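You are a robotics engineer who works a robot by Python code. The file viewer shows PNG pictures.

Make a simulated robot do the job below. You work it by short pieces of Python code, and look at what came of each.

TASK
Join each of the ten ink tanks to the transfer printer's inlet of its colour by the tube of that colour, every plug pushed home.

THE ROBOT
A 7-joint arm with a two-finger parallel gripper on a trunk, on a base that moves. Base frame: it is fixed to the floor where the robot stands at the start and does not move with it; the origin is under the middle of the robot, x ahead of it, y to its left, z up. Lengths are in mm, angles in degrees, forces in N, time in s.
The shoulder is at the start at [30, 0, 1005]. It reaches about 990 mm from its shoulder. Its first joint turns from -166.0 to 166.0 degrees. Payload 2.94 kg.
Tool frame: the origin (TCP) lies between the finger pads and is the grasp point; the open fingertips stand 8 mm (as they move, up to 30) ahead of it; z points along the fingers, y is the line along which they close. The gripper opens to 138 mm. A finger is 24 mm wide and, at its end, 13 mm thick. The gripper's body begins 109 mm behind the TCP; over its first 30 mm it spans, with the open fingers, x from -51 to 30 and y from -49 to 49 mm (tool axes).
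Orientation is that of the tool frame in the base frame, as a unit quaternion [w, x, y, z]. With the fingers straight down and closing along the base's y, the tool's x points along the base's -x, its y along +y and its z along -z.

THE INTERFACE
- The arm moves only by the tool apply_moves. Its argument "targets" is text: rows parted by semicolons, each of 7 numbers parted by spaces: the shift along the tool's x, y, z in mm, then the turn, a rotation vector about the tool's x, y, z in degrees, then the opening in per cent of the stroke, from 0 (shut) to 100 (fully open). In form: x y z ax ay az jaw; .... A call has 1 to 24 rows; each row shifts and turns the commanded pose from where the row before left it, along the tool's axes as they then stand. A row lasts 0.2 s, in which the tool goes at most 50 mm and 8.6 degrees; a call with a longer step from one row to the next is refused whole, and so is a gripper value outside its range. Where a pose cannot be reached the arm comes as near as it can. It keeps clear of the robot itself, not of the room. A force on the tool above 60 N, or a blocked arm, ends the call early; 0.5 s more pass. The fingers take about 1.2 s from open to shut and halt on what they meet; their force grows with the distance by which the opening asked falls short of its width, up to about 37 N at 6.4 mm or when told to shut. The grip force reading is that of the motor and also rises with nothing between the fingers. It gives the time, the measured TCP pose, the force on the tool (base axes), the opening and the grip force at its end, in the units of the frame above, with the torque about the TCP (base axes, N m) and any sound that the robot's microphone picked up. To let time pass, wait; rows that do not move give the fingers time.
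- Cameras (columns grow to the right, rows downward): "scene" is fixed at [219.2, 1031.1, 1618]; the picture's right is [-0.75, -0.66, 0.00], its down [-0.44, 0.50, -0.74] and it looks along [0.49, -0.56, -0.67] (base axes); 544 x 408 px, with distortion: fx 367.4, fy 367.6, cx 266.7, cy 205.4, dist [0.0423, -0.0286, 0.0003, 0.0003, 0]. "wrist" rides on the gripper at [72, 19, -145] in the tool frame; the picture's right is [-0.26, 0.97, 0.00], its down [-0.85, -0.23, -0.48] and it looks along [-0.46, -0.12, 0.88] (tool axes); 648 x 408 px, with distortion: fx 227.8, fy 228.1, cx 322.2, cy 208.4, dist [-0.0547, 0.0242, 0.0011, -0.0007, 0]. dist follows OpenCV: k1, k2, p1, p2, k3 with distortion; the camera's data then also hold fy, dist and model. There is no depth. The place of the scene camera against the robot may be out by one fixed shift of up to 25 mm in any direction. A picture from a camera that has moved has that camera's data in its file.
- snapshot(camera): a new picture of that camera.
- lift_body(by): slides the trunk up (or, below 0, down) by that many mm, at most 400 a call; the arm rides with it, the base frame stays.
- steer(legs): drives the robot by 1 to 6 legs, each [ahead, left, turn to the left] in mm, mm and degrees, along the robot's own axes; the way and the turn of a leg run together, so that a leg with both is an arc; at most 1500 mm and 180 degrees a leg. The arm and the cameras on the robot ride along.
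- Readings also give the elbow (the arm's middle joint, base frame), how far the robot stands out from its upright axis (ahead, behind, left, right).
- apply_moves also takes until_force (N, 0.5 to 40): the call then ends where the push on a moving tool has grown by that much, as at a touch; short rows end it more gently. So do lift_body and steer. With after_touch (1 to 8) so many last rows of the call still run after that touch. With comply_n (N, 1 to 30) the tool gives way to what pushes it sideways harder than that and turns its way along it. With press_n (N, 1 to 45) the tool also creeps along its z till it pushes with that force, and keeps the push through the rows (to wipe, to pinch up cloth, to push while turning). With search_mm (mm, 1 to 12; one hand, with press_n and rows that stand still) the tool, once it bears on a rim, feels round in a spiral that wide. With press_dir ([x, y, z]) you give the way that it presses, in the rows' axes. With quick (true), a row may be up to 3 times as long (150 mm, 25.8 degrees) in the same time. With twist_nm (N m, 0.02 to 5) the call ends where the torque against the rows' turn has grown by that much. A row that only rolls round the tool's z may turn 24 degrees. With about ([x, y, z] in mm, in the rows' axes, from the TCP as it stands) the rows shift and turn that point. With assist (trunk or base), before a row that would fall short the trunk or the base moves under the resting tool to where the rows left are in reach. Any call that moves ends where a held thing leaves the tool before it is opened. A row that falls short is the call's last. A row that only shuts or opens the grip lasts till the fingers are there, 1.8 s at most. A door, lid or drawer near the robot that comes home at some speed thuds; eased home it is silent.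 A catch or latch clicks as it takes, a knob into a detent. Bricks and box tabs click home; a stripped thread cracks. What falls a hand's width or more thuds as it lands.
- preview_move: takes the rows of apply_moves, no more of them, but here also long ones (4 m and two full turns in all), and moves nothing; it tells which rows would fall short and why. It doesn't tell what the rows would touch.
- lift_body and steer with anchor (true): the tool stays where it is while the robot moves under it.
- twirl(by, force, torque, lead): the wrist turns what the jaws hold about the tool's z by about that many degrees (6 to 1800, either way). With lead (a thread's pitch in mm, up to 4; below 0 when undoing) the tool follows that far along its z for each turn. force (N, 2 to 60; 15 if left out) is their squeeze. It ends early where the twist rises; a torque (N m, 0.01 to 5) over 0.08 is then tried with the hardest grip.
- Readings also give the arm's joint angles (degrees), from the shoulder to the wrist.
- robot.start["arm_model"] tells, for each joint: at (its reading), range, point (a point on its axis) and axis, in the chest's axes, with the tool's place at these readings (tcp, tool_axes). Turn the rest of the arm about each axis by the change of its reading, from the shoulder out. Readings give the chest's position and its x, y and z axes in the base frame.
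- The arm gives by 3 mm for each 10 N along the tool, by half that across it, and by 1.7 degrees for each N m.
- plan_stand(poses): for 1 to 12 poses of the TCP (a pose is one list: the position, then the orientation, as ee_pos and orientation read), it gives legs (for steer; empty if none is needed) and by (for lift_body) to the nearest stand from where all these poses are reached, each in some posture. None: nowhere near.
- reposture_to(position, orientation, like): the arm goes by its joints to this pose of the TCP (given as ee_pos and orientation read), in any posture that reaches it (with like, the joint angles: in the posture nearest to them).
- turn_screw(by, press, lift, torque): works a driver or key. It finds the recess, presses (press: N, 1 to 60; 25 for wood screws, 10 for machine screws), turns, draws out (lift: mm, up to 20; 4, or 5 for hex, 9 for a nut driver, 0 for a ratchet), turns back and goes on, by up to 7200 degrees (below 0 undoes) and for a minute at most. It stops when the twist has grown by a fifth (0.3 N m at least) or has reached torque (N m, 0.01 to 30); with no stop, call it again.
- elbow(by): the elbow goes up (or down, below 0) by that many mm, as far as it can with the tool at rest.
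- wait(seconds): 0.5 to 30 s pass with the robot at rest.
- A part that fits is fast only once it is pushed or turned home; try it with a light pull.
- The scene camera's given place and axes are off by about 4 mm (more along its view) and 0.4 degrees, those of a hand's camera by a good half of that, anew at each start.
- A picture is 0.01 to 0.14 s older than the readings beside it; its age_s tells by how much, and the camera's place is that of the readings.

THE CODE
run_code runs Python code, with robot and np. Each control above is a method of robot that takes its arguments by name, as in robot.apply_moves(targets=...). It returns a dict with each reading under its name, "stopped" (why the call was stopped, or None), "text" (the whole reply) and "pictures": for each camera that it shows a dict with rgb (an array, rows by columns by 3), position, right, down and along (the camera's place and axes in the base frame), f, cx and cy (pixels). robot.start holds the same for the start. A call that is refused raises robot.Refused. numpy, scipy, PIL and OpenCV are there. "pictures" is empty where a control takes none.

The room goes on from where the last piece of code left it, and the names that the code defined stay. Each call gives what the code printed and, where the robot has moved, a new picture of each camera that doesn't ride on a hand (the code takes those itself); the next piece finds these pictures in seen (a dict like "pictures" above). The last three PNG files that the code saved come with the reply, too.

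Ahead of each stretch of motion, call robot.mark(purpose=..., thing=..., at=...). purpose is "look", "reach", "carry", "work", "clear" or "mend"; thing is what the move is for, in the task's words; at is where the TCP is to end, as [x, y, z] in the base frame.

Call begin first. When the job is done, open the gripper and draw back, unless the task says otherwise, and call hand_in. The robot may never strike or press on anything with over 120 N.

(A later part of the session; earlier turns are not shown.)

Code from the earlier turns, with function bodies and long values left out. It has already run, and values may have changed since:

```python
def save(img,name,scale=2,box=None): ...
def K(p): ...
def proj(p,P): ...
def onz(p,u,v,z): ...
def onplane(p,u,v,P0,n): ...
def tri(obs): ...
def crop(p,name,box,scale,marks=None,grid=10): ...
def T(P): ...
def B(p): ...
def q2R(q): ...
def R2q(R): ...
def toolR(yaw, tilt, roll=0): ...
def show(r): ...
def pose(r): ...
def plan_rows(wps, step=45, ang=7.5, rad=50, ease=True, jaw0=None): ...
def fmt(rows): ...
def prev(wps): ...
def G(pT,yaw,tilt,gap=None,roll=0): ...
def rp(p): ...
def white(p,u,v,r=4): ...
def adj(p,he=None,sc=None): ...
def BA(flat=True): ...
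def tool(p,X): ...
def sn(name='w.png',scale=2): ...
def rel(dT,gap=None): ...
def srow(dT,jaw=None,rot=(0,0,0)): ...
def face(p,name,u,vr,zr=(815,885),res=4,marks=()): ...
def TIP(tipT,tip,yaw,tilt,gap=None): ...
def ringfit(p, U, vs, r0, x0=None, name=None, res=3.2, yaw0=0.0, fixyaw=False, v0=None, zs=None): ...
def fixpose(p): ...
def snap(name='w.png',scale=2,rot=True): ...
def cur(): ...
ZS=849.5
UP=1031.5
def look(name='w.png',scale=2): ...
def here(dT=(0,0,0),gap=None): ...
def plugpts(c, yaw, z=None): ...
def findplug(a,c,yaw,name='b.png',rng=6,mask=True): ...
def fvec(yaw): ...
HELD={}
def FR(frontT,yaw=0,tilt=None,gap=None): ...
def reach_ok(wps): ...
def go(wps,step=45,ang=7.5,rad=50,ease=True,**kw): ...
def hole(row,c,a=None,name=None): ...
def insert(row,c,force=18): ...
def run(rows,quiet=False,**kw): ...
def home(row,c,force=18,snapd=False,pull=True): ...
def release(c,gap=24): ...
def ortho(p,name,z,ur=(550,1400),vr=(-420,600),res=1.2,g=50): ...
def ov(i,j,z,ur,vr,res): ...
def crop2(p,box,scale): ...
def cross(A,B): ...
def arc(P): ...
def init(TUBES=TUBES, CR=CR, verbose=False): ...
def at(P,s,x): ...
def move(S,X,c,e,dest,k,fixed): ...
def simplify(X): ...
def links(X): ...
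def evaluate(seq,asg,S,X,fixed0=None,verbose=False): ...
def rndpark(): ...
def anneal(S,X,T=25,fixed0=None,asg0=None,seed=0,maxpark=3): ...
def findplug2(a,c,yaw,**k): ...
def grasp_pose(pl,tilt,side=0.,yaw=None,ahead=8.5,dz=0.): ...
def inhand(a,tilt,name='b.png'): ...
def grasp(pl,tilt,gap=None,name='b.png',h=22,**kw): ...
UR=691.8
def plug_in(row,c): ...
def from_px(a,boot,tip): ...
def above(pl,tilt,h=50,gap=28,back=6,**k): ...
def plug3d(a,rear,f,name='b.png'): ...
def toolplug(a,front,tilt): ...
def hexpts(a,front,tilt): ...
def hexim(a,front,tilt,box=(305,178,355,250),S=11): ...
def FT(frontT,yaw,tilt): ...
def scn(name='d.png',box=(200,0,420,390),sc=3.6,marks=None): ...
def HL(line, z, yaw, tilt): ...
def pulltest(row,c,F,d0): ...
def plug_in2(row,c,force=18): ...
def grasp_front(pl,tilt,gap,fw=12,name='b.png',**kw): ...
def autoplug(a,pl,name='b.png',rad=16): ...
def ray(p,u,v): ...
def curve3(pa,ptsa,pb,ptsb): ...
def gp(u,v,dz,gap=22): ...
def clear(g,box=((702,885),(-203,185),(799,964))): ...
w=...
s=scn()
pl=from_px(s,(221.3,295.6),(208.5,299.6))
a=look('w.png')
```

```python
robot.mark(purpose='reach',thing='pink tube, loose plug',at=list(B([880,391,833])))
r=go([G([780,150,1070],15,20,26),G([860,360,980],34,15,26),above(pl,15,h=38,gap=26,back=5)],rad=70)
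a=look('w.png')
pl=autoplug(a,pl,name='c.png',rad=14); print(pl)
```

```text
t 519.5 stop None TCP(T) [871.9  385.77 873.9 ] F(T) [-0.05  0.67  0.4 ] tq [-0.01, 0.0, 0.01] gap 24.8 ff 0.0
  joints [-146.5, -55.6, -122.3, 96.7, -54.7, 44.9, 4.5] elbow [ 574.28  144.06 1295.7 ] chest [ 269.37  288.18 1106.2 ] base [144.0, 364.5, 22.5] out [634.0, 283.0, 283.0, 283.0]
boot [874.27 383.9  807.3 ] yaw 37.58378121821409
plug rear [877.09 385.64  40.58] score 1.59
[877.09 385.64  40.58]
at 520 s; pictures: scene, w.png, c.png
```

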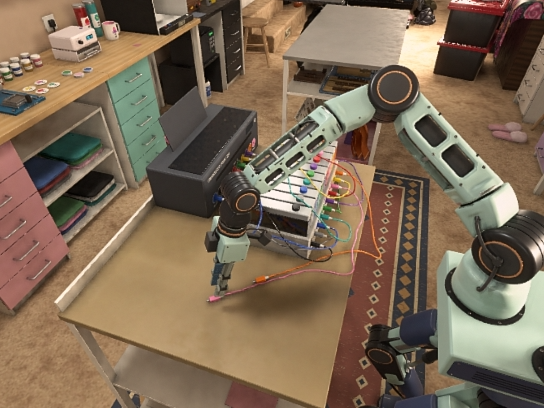

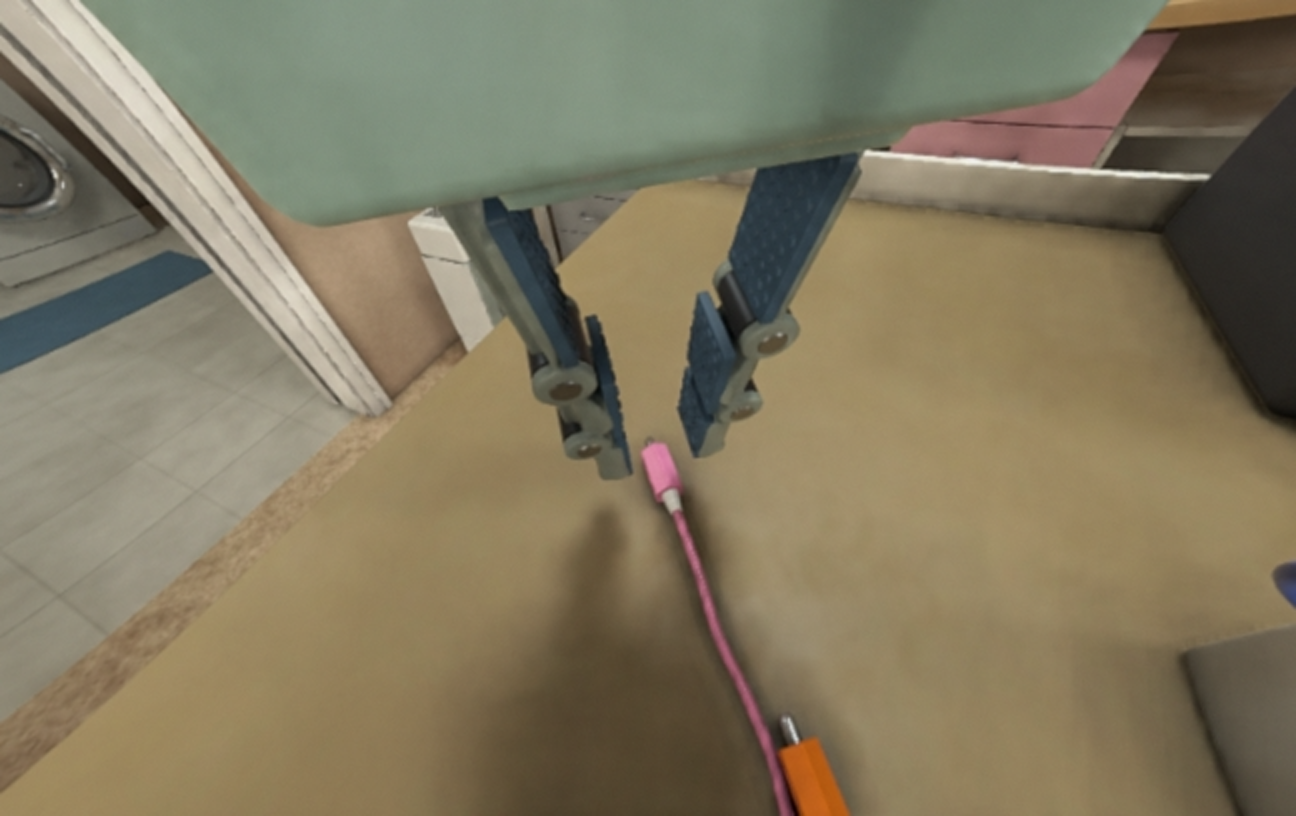

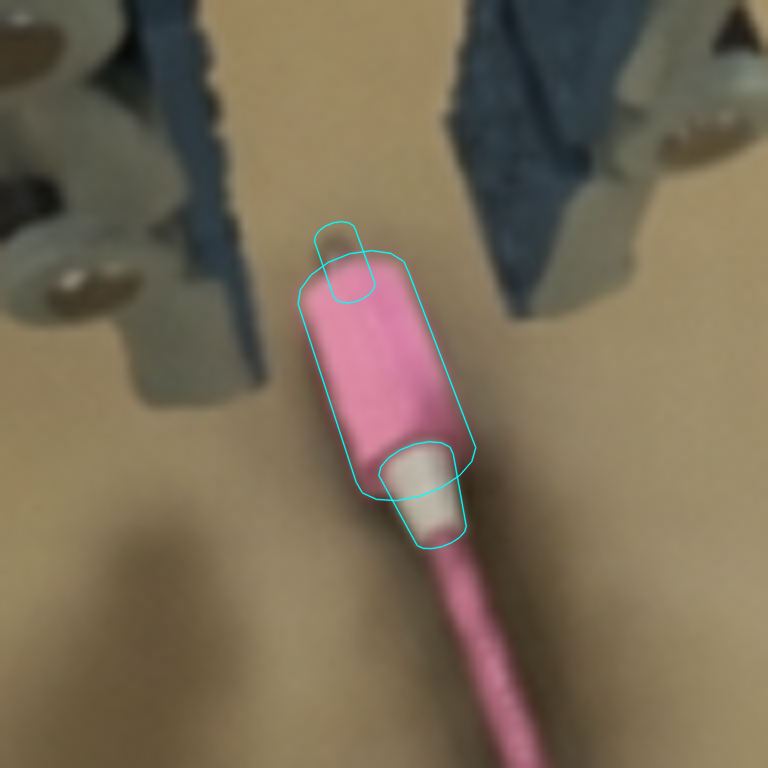

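```python
r=grasp(pl,15,gap=25,dz=-1.8,ahead=9)
print(HELD)
a=look()
if 13<a['gap']<17:
    robot.mark(purpose='carry',thing='pink tube plug to the printer',at=list(B([UP-40,-276,905])))
    w=[FT([890,405,868],40,15),FT([810,360,1030],25,15),FT([715,275,1250],0,18)]
    r=go(w,rad=50)
    s=scn()
```

```text
t 521.3 stop None TCP(T) [876.59 387.22 830.5 ] F(T) [-0.48 -0.13  3.1 ] tq [0.0, 0.08, 0.0] gap 15.2 ff 37.2
  joints [-147.3, -61.1, -123.4, 96.1, -62.0, 42.8, 7.5] elbow [ 590.37  141.44 1263.4 ] chest [ 269.01  288.1  1106.6 ] base [144.0, 364.5, 22.5] out [638.0, 283.0, 283.0, 283.0]
grasp err [-0.03 -0.61 -0.9 ]
plug rear [878.36 385.24  35.81] score 1.71
front in tool [-18.69  -2.45  30.14] yaw diff -4.5
{'tilt': 15, 'front': array([-18.69,  -2.  ,  30.14])}
t 524.4 stop None TCP(T) [ 686.62  275.01 1270.7 ] F(T) [ 0.76 -0.52 -0.8 ] tq [-0.01, 0.01, 0.01] gap 15.2 ff 36.5
  joints [-77.3, -27.6, -51.2, 96.9, -29.4, 84.6, 25.3] elbow [ 295.48  139.25 1434.5 ] chest [ 269.17  286.1  1106.8 ] base [144.0, 364.5, 22.5] out [438.0, 283.0, 283.0, 283.0]
at 524 s; pictures: scene, b.png, w.png, d.png
```

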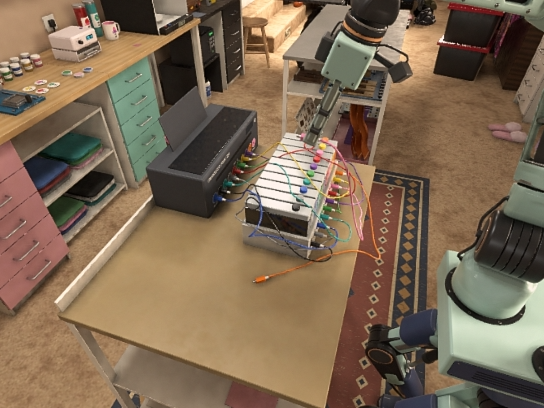

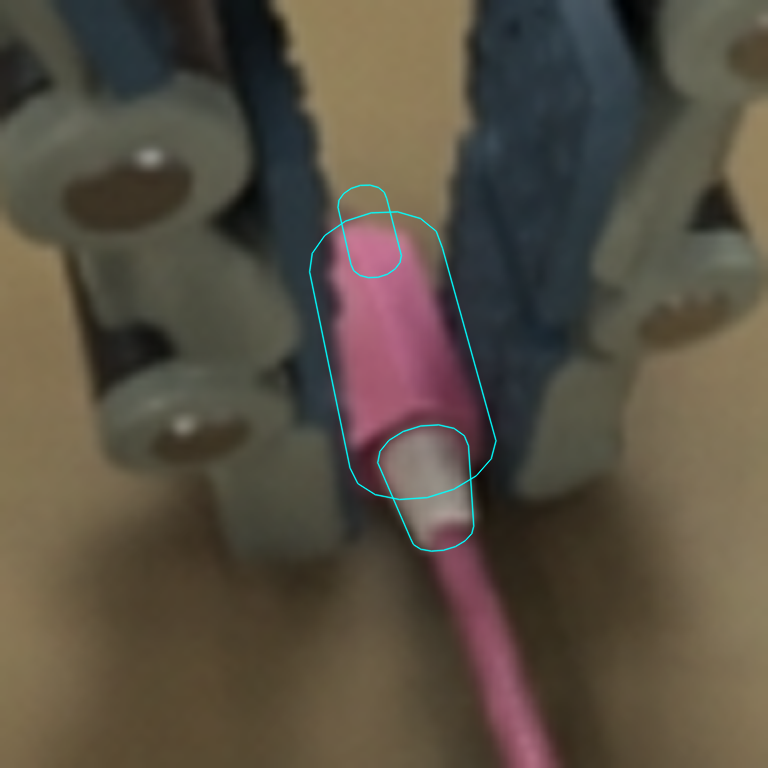

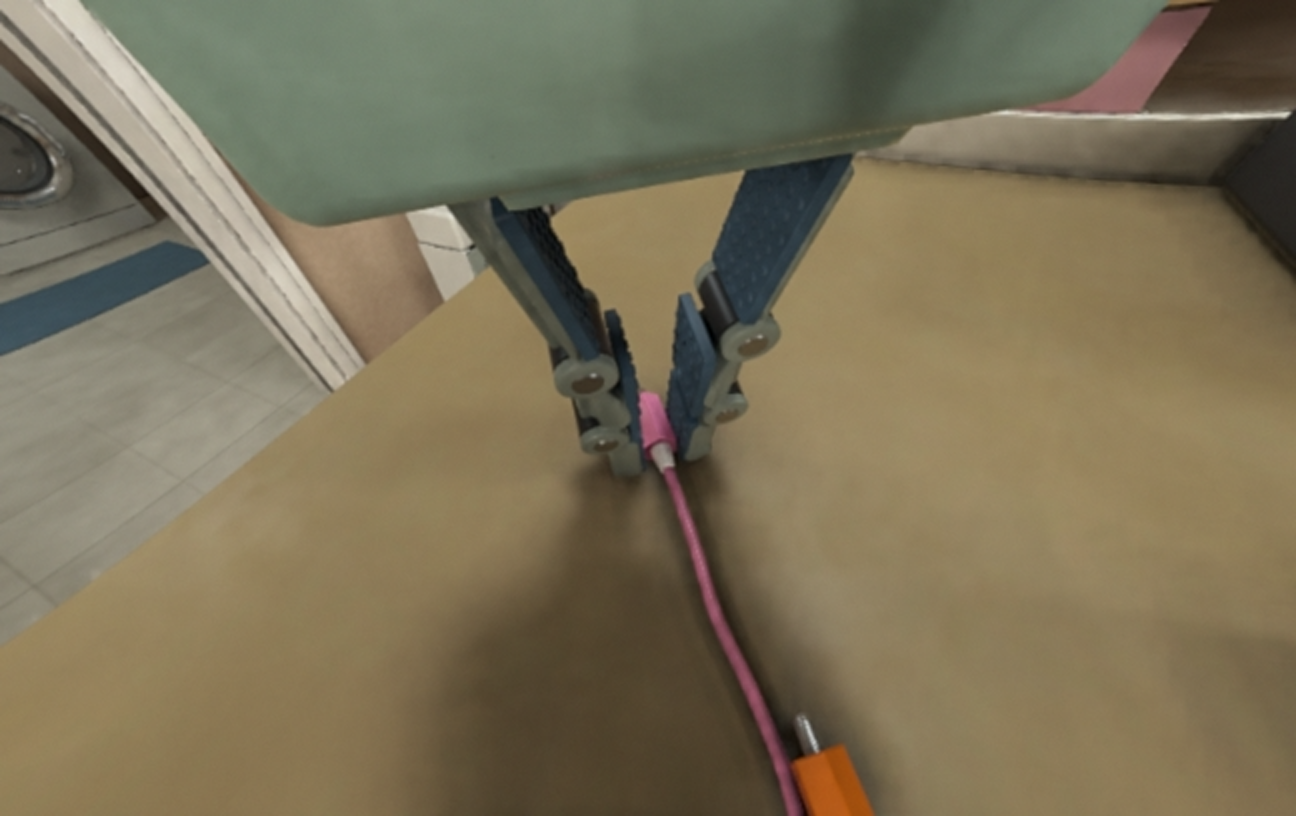

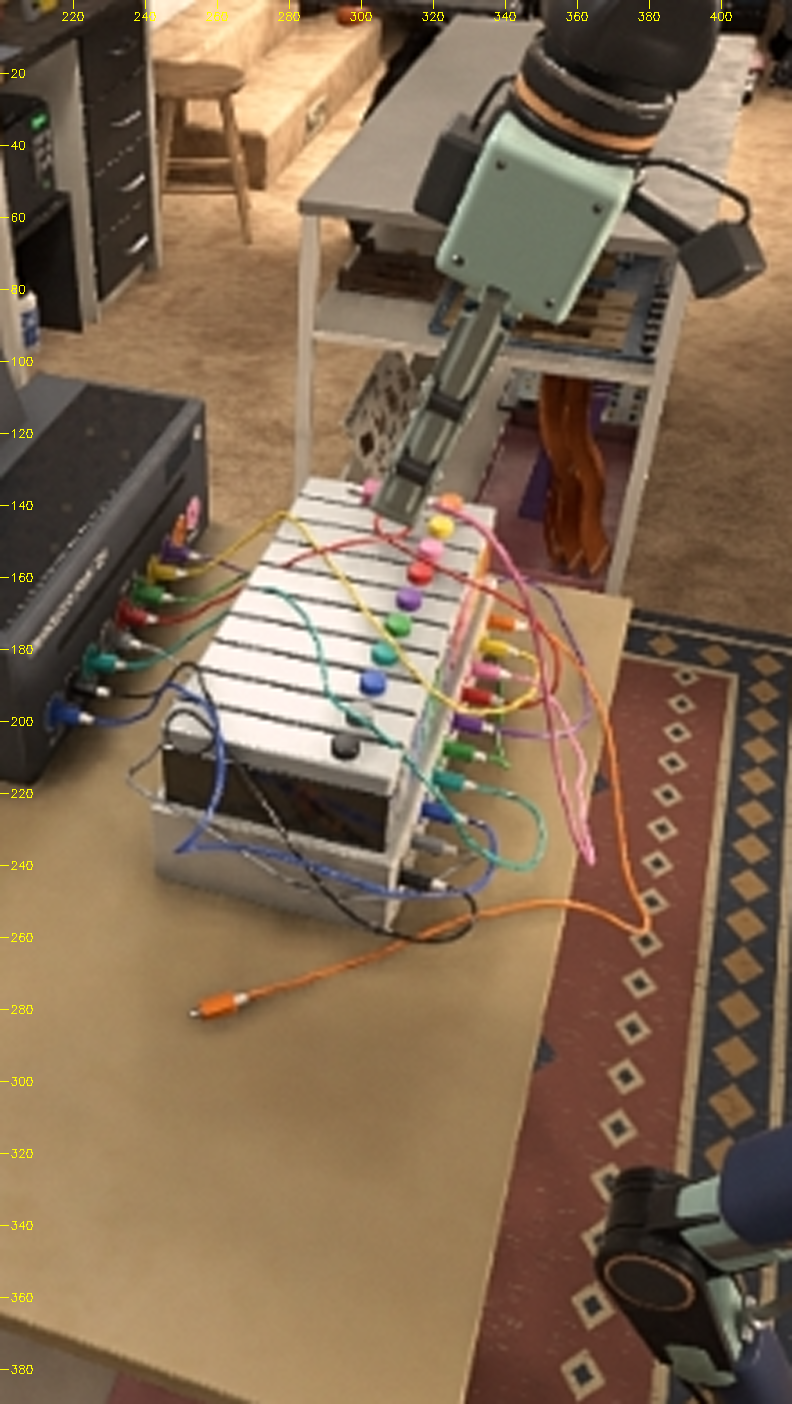

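```python
r=robot.steer(legs=[[0,-315,0]]); print(r['text'][:700])
s=scn()
a=look()
print(T(a['P']))
w=[FT([850,-150,1355],0,38),FT([975,-230,1335],0,46),FT([1000,-262,1200],0,36),FT([1003,-274,1020],0,20),FR([UP-25,-276,900]),FR([UP-22,-276,876])]
prev(w)
```

```text
clock: 528.4
ee_pos: [655.9, 222.8, 1271.8]
orientation: [0.152, -0.193, 0.969, 0.027]
wrist_force: [-0.6, 0.2, 0.8]
torque: [0.0, -0.03, -0.03]
finger_gap: 15.2
finger_force: 36.5
joint angles: [-77.3, -27.6, -51.2, 96.9, -29.5, 84.5, 25.3]
elbow: [343.3, -50.9, 1437.2]
trunk travel left (down, up): [-327.0, 126.0]
robot x, y, heading: [267.3, 78.2, 22.9]
stands out: [438.0, 283.0, 283.0, 283.0]
chest position: [262.6, 78.5, 1107.4]
chest axes: [[0.923, 0.3849, 0.0], [-0.3849, 0.923, -0.0002], [-0.0001, 0.0002, 1.0]]
[ 692.32  -39.88 1273.6 ]
preview: every row is in reach
at 529 s; pictures: scene, d.png, w.png
```

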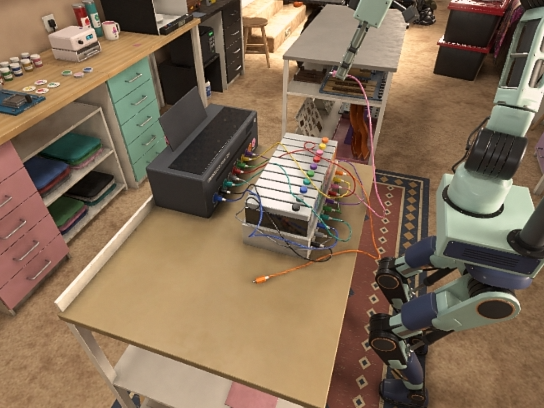

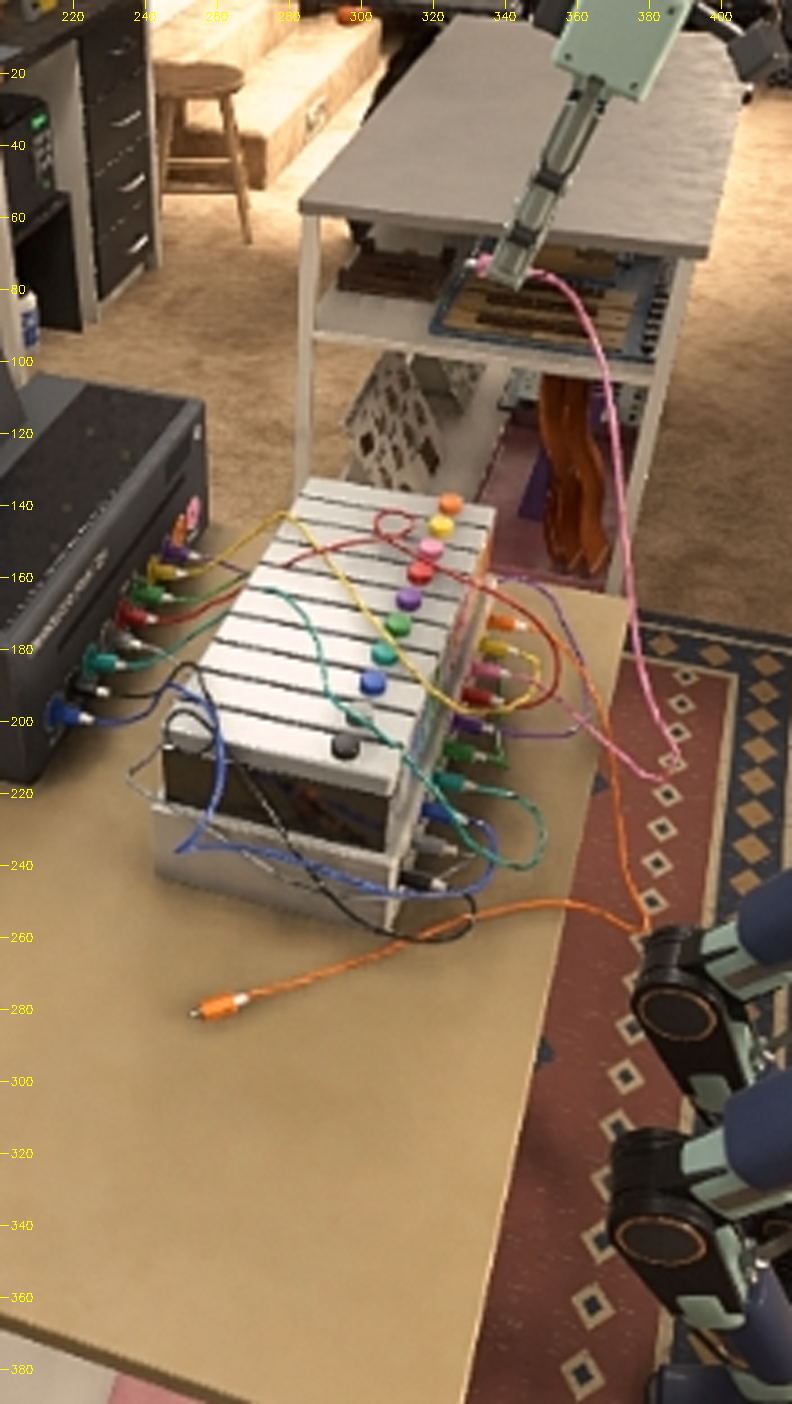

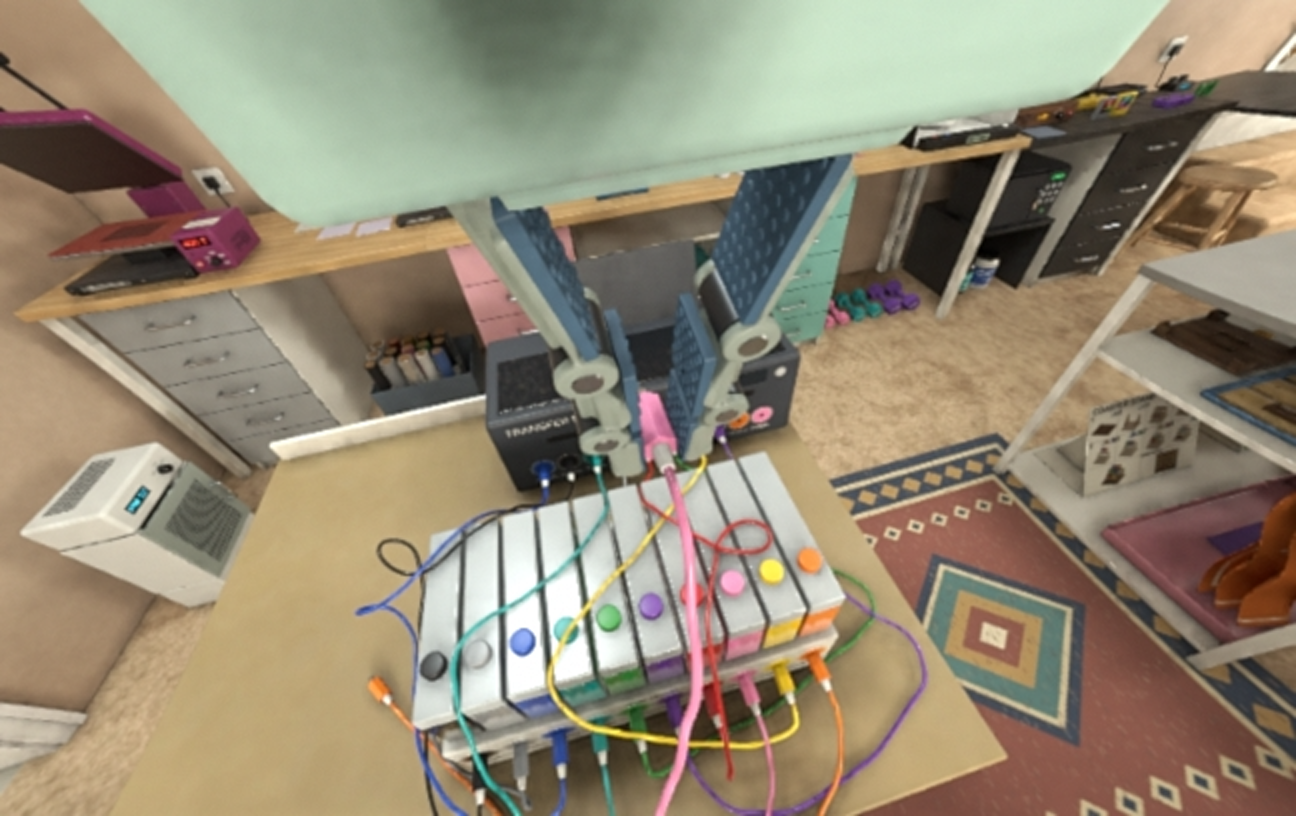

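```python
r=go(w[:2],rad=50)
s=scn()
```

```text
t 531.1 stop None TCP(T) [ 940.05 -229.57 1338.7 ] F(T) [-0.3  -0.74 -0.3 ] tq [0.0, 0.01, -0.06] gap 15.2 ff 36.9
  joints [-111.8, -39.5, -90.9, 62.7, -45.8, 64.2, 3.9] elbow [ 421.77 -225.41 1382.3 ] chest [ 273.06  -27.82 1107.2 ] base [267.4, 78.0, 22.9] out [692.0, 283.0, 283.0, 283.0]
at 531 s; pictures: scene, d.png
```

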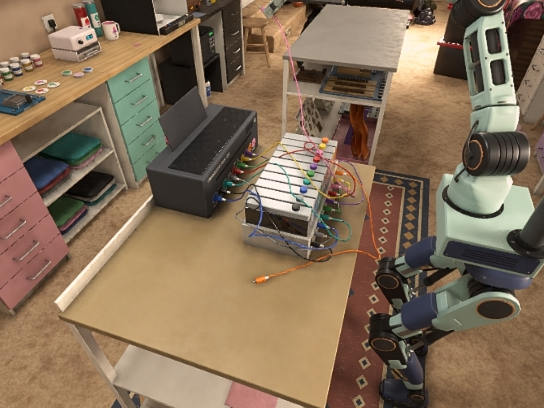

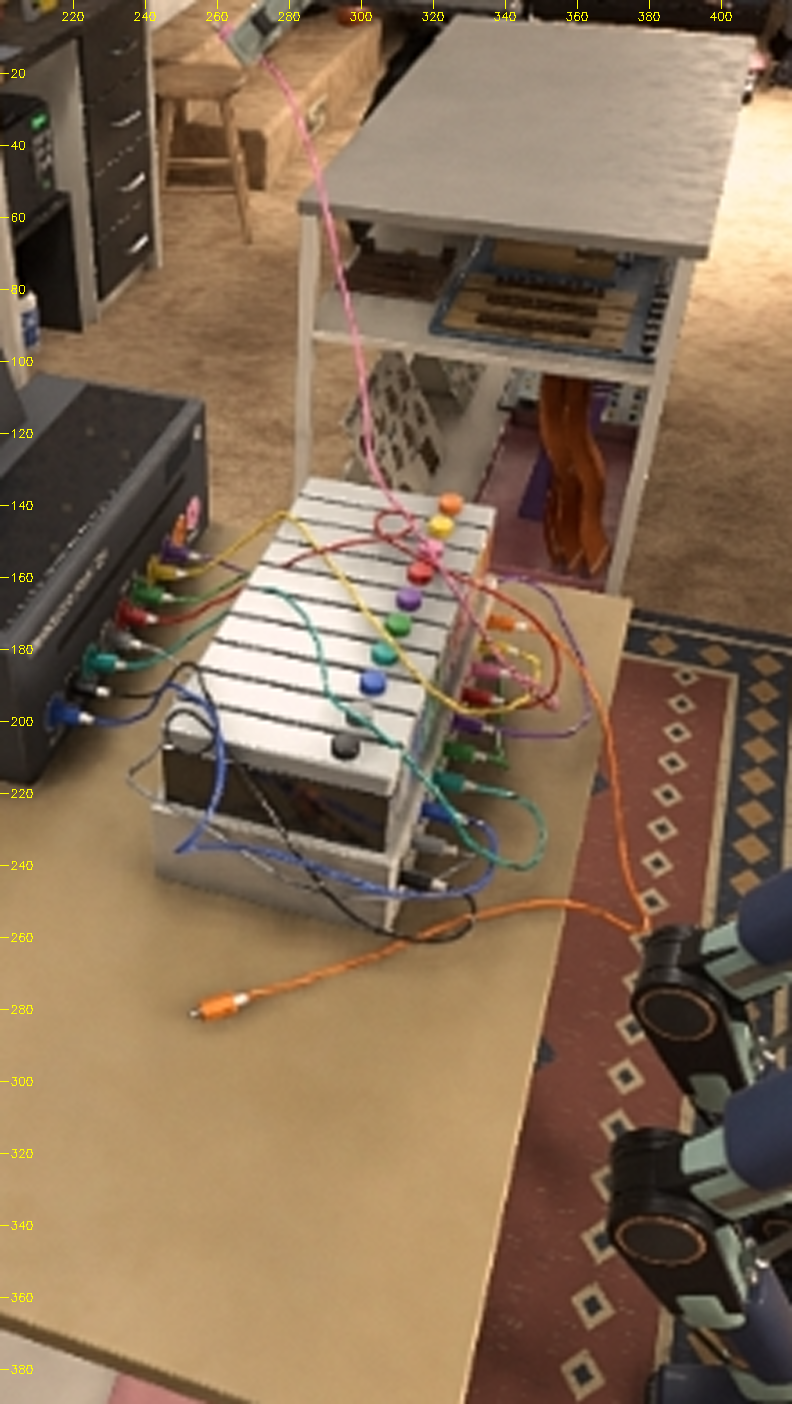

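```python
r=go(w[2:],rad=50)
a=look('w.png')
_=hole('P','pink',a)
s=scn(); crop(s,'s.png',(220,90,390,250),6)
```

```text
t 534.4 stop None TCP(T) [ 982.18 -276.14  901.1 ] F(T) [0.22 0.56 0.2 ] tq [0.01, 0.04, -0.01] gap 15.2 ff 37.1
  joints [-132.8, -71.6, -116.7, 55.5, -59.9, 65.0, 2.0] elbow [ 565.15 -256.27 1205.3 ] chest [ 272.93  -27.87 1107.2 ] base [267.4, 77.9, 22.9] out [726.0, 283.0, 283.0, 320.0]
ringfit [-0.08  0.44  0.41  0.23 15.47  0.22] sd [0.45 0.15 0.5  0.09 0.03 0.1 ] n 237 mad 0.21124209698847984
hole T [1031.42 -275.26  849.91] in tool [-33.05  -0.76  61.4 ] to go [ 21.98   1.23 -26.47]
at 534 s; pictures: scene, w.png, d.png, s.png
```

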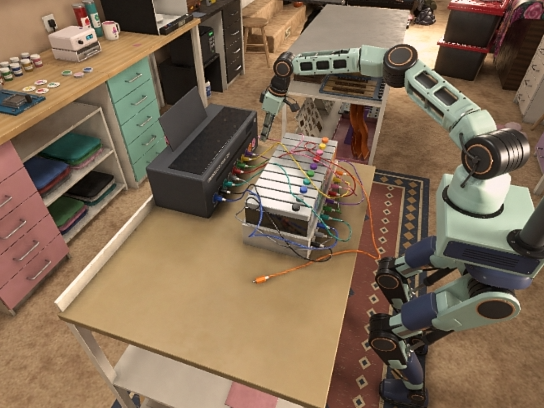

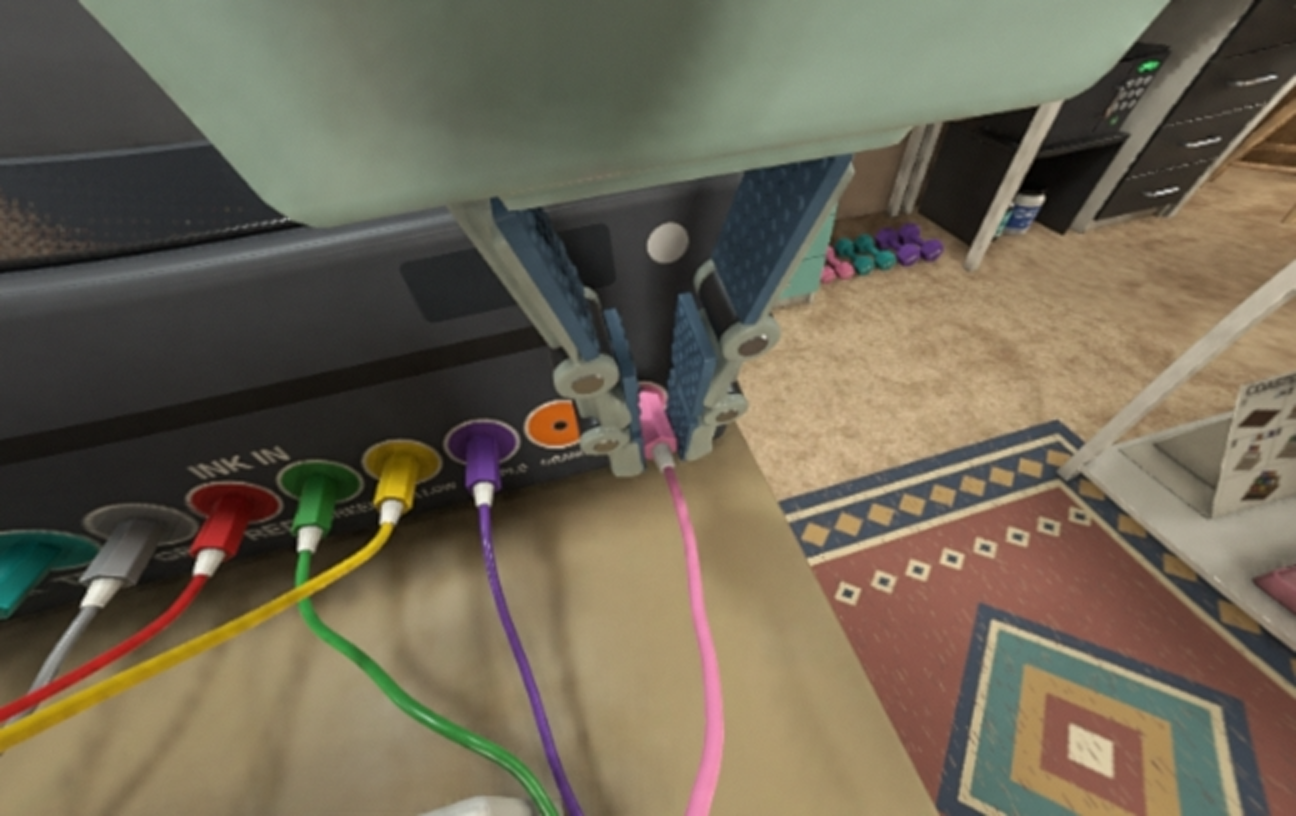

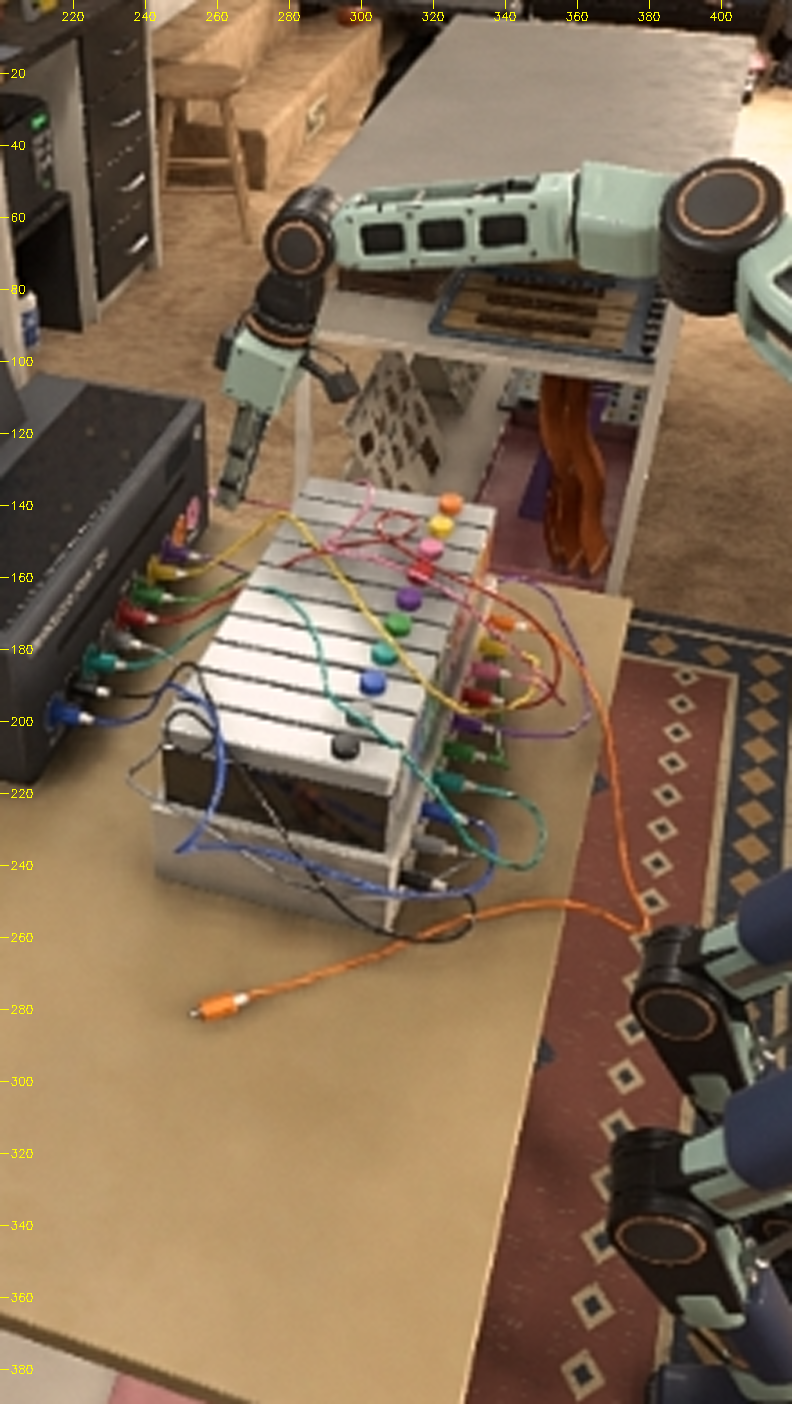

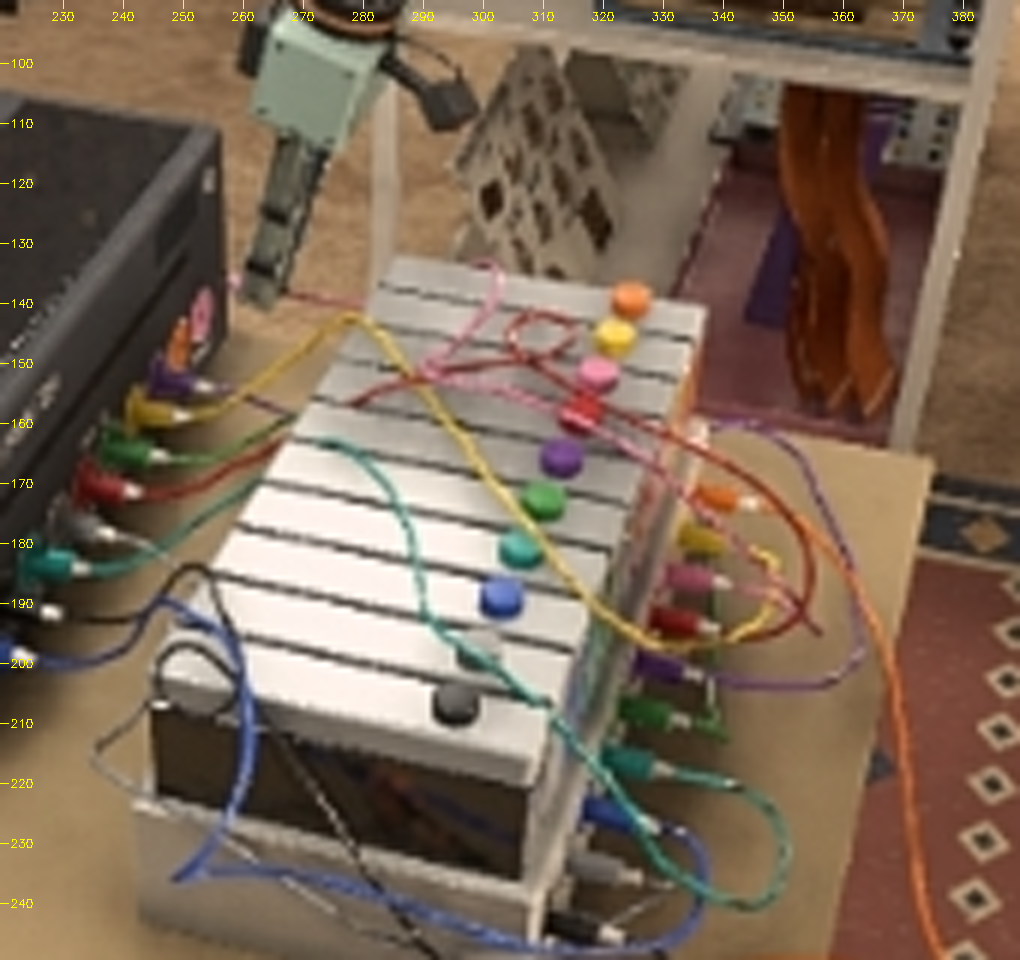

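```python
r=go([FR([UP-15,-275.2,ZS+0.3],0)])
robot.mark(purpose='work',thing='pink tube plug into the printer',at=list(B([UP-26,-275,876])))
r=plug_in2('P','pink')
a=look('w.png')
```

```text
t 535.1 stop None TCP(T) [ 990.15 -272.67  874.9 ] F(T) [-0.45 -0.04 -0.6 ] tq [0.01, 0.0, 0.0] gap 15.2 ff 37.1
  joints [-134.4, -74.2, -117.6, 53.5, -60.9, 63.6, 1.9] elbow [ 571.26 -251.83 1189.4 ] chest [ 272.71  -27.89 1107.3 ] base [267.4, 77.9, 22.9] out [734.0, 283.0, 283.0, 317.0]
ringfit [ 0.01  0.05 -0.23  0.2  15.64  0.25] sd [0.45 0.14 0.45 0.1  0.03 0.1 ] n 211 mad 0.15047931633463385
hole T [1031.51 -275.65  849.27] in tool [-32.28  -4.1   34.57] to go [14.26 -2.13 -0.75]
F [-2.31  2.01  1.6 ] None
ringfit [ 0.79 -1.49  0.85  0.18 15.66  0.14] sd [0.47 0.15 0.49 0.11 0.03 0.12] n 209 mad 0.14699062721138745
hole T [1032.29 -277.19  850.35] in tool [-25.27  -1.56  31.72] to go [6.77 0.45 0.17]
  >> ['heard: snap']
F [-10.17   2.6    2.2 ] snap True
ringfit [-0.92  0.68  0.35  0.36 15.66  0.23] sd [0.46 0.15 0.52 0.11 0.03 0.13] n 204 mad 0.1538257117680173
hole T [1030.58 -275.02  849.85] in tool [-18.15  -1.6   30.38] to go [-0.47  0.4  -0.36]
pull 5.566864527310747 [2.23 0.24 2.15]
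ringfit [-0.23 -0.37  0.65  0.31 15.66  0.2 ] sd [0.46 0.15 0.51 0.11 0.03 0.13] n 205 mad 0.14843132477727394
hole T [1031.27 -276.07  850.15] in tool [-18.06  -1.64  30.15] to go [-0.6   0.35 -0.18]
HELD
at 539 s; pictures: scene, w.png
```

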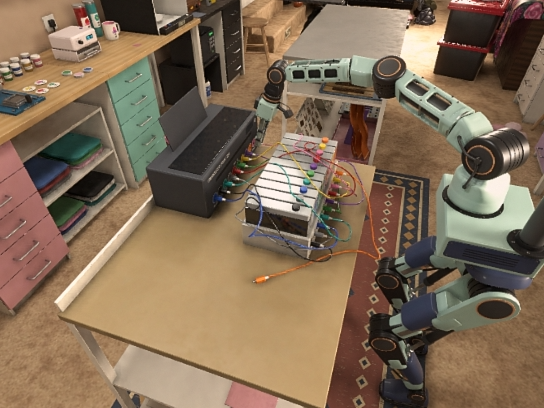

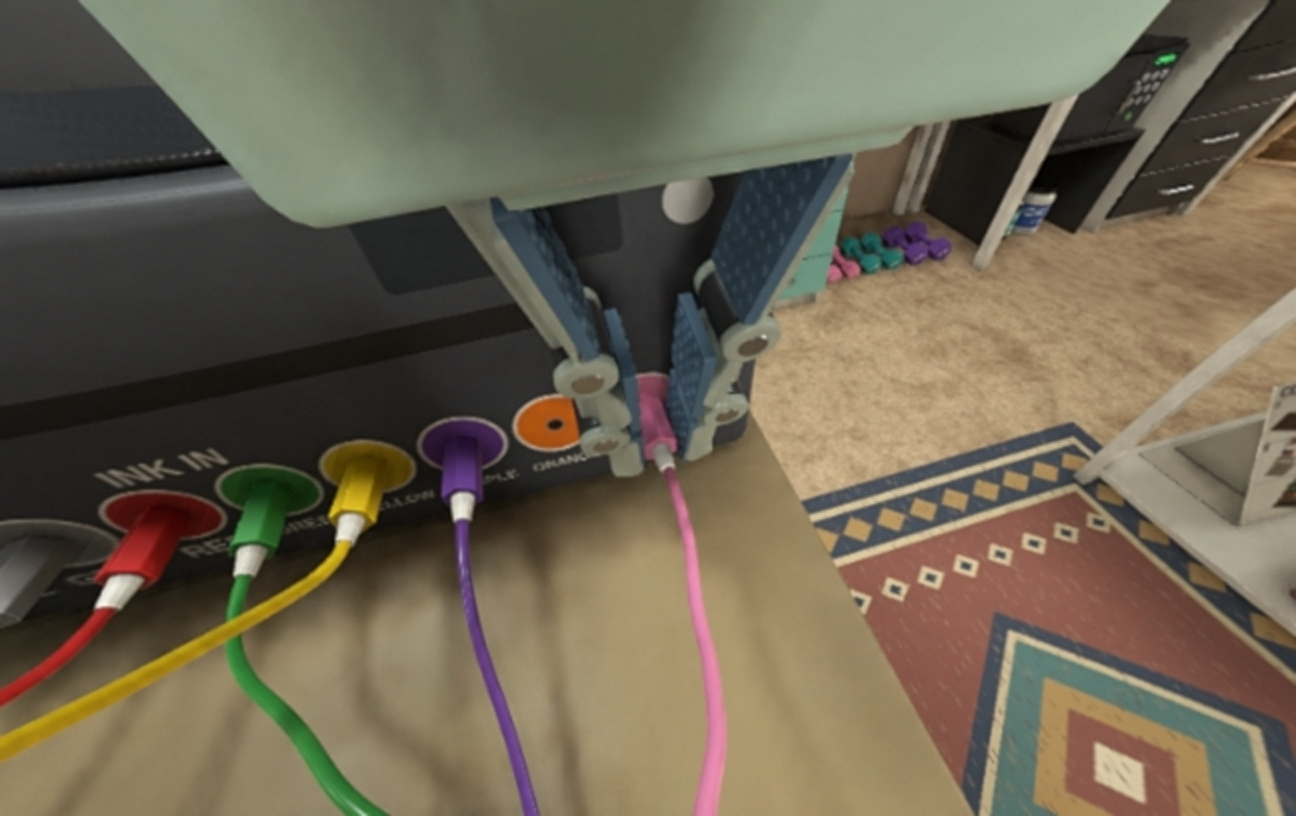

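```python
s=scn()
pl=from_px(s,(266.4,277.0),(252.8,281.2)); print(pl)
release('pink')
robot.mark(purpose='reach',thing='orange tube, loose plug',at=list(B([790,289,833])))
w=[here((-14,0,60),24),G([970,-240,1040],0,15,25),G([830,150,1090],25,14,26),G([780,295,980],38,14,26),above(pl,14,h=40,gap=26,back=2)]
prev(w)
print(clear(grasp_pose(pl,14,dz=-1.5)))
```

```text
from px [785.42 294.06] 39.70530683629973 len 39.12281075765689
[785.42 294.06  39.71]
preview: every row is in reach
32.94229158410223
at 540 s; pictures: scene, d.png
```

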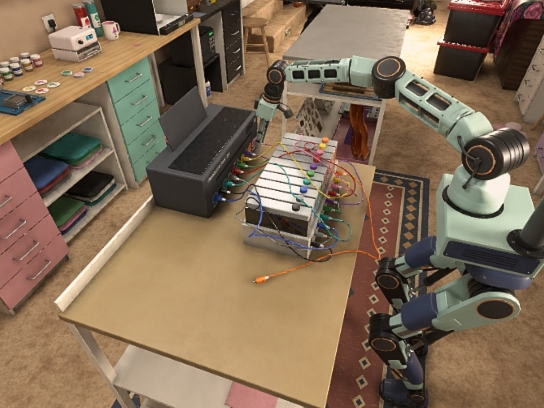

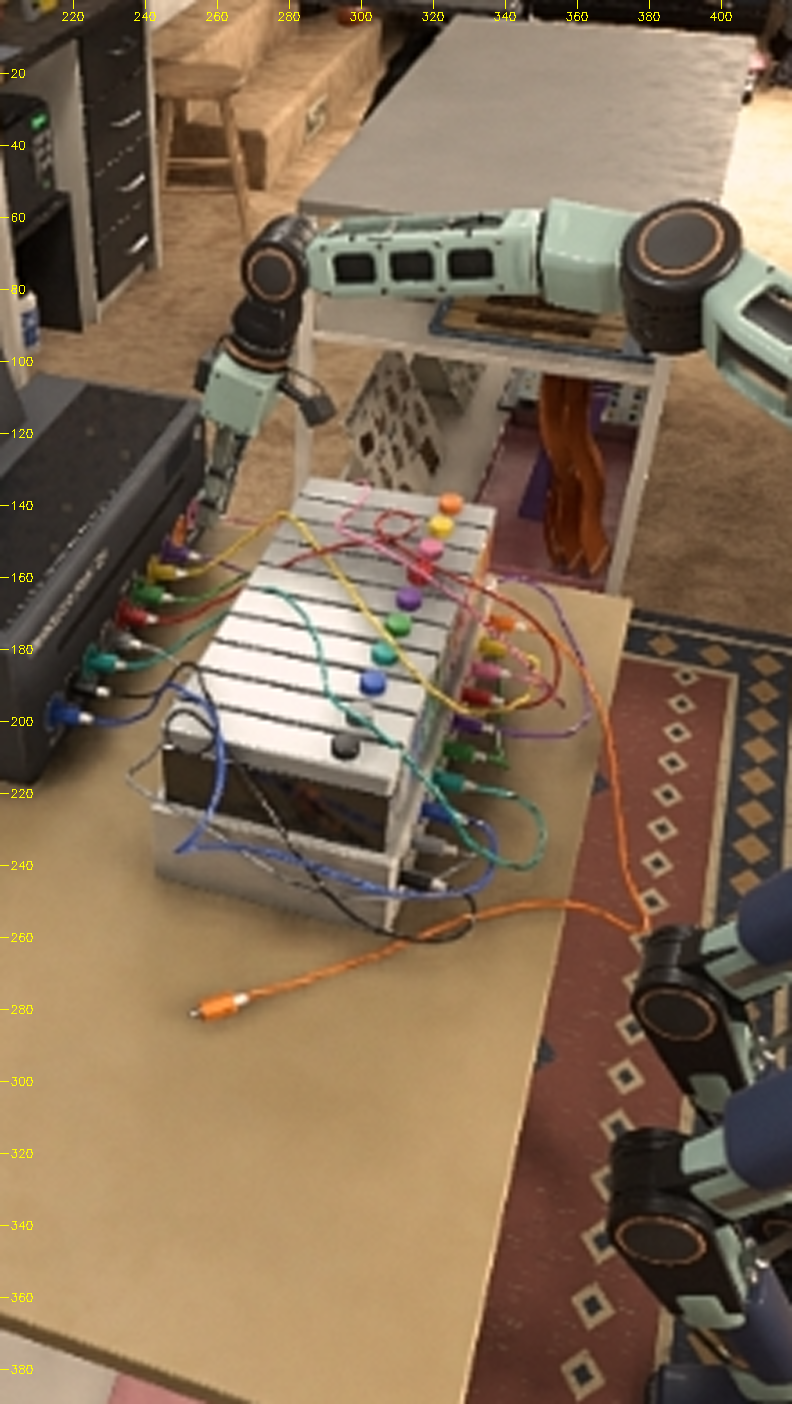

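```python
r=go(w,rad=60)
a=look('w.png')
pl=autoplug(a,pl,name='c.png',rad=14); print(pl)
s=scn()
```

```text
t 544.7 stop None TCP(T) [783.44 295.22 875.3 ] F(T) [ 0.3  -0.34 -0.4 ] tq [-0.01, 0.03, -0.03] gap 24.8 ff 0.0
  joints [-164.1, -77.5, -96.5, 99.1, -88.7, 71.6, 45.3] elbow [ 650.76  -84.43 1182.4 ] chest [ 273.77  -28.21 1109.3 ] base [267.4, 77.9, 22.9] out [544.0, 283.0, 354.0, 283.0]
boot [782.22 290.43 807.3 ] yaw 34.70530683629973
plug rear [785.67 292.74  39.21] score 3.03
[785.67 292.74  39.21]
at 545 s; pictures: scene, w.png, c.png, d.png
```

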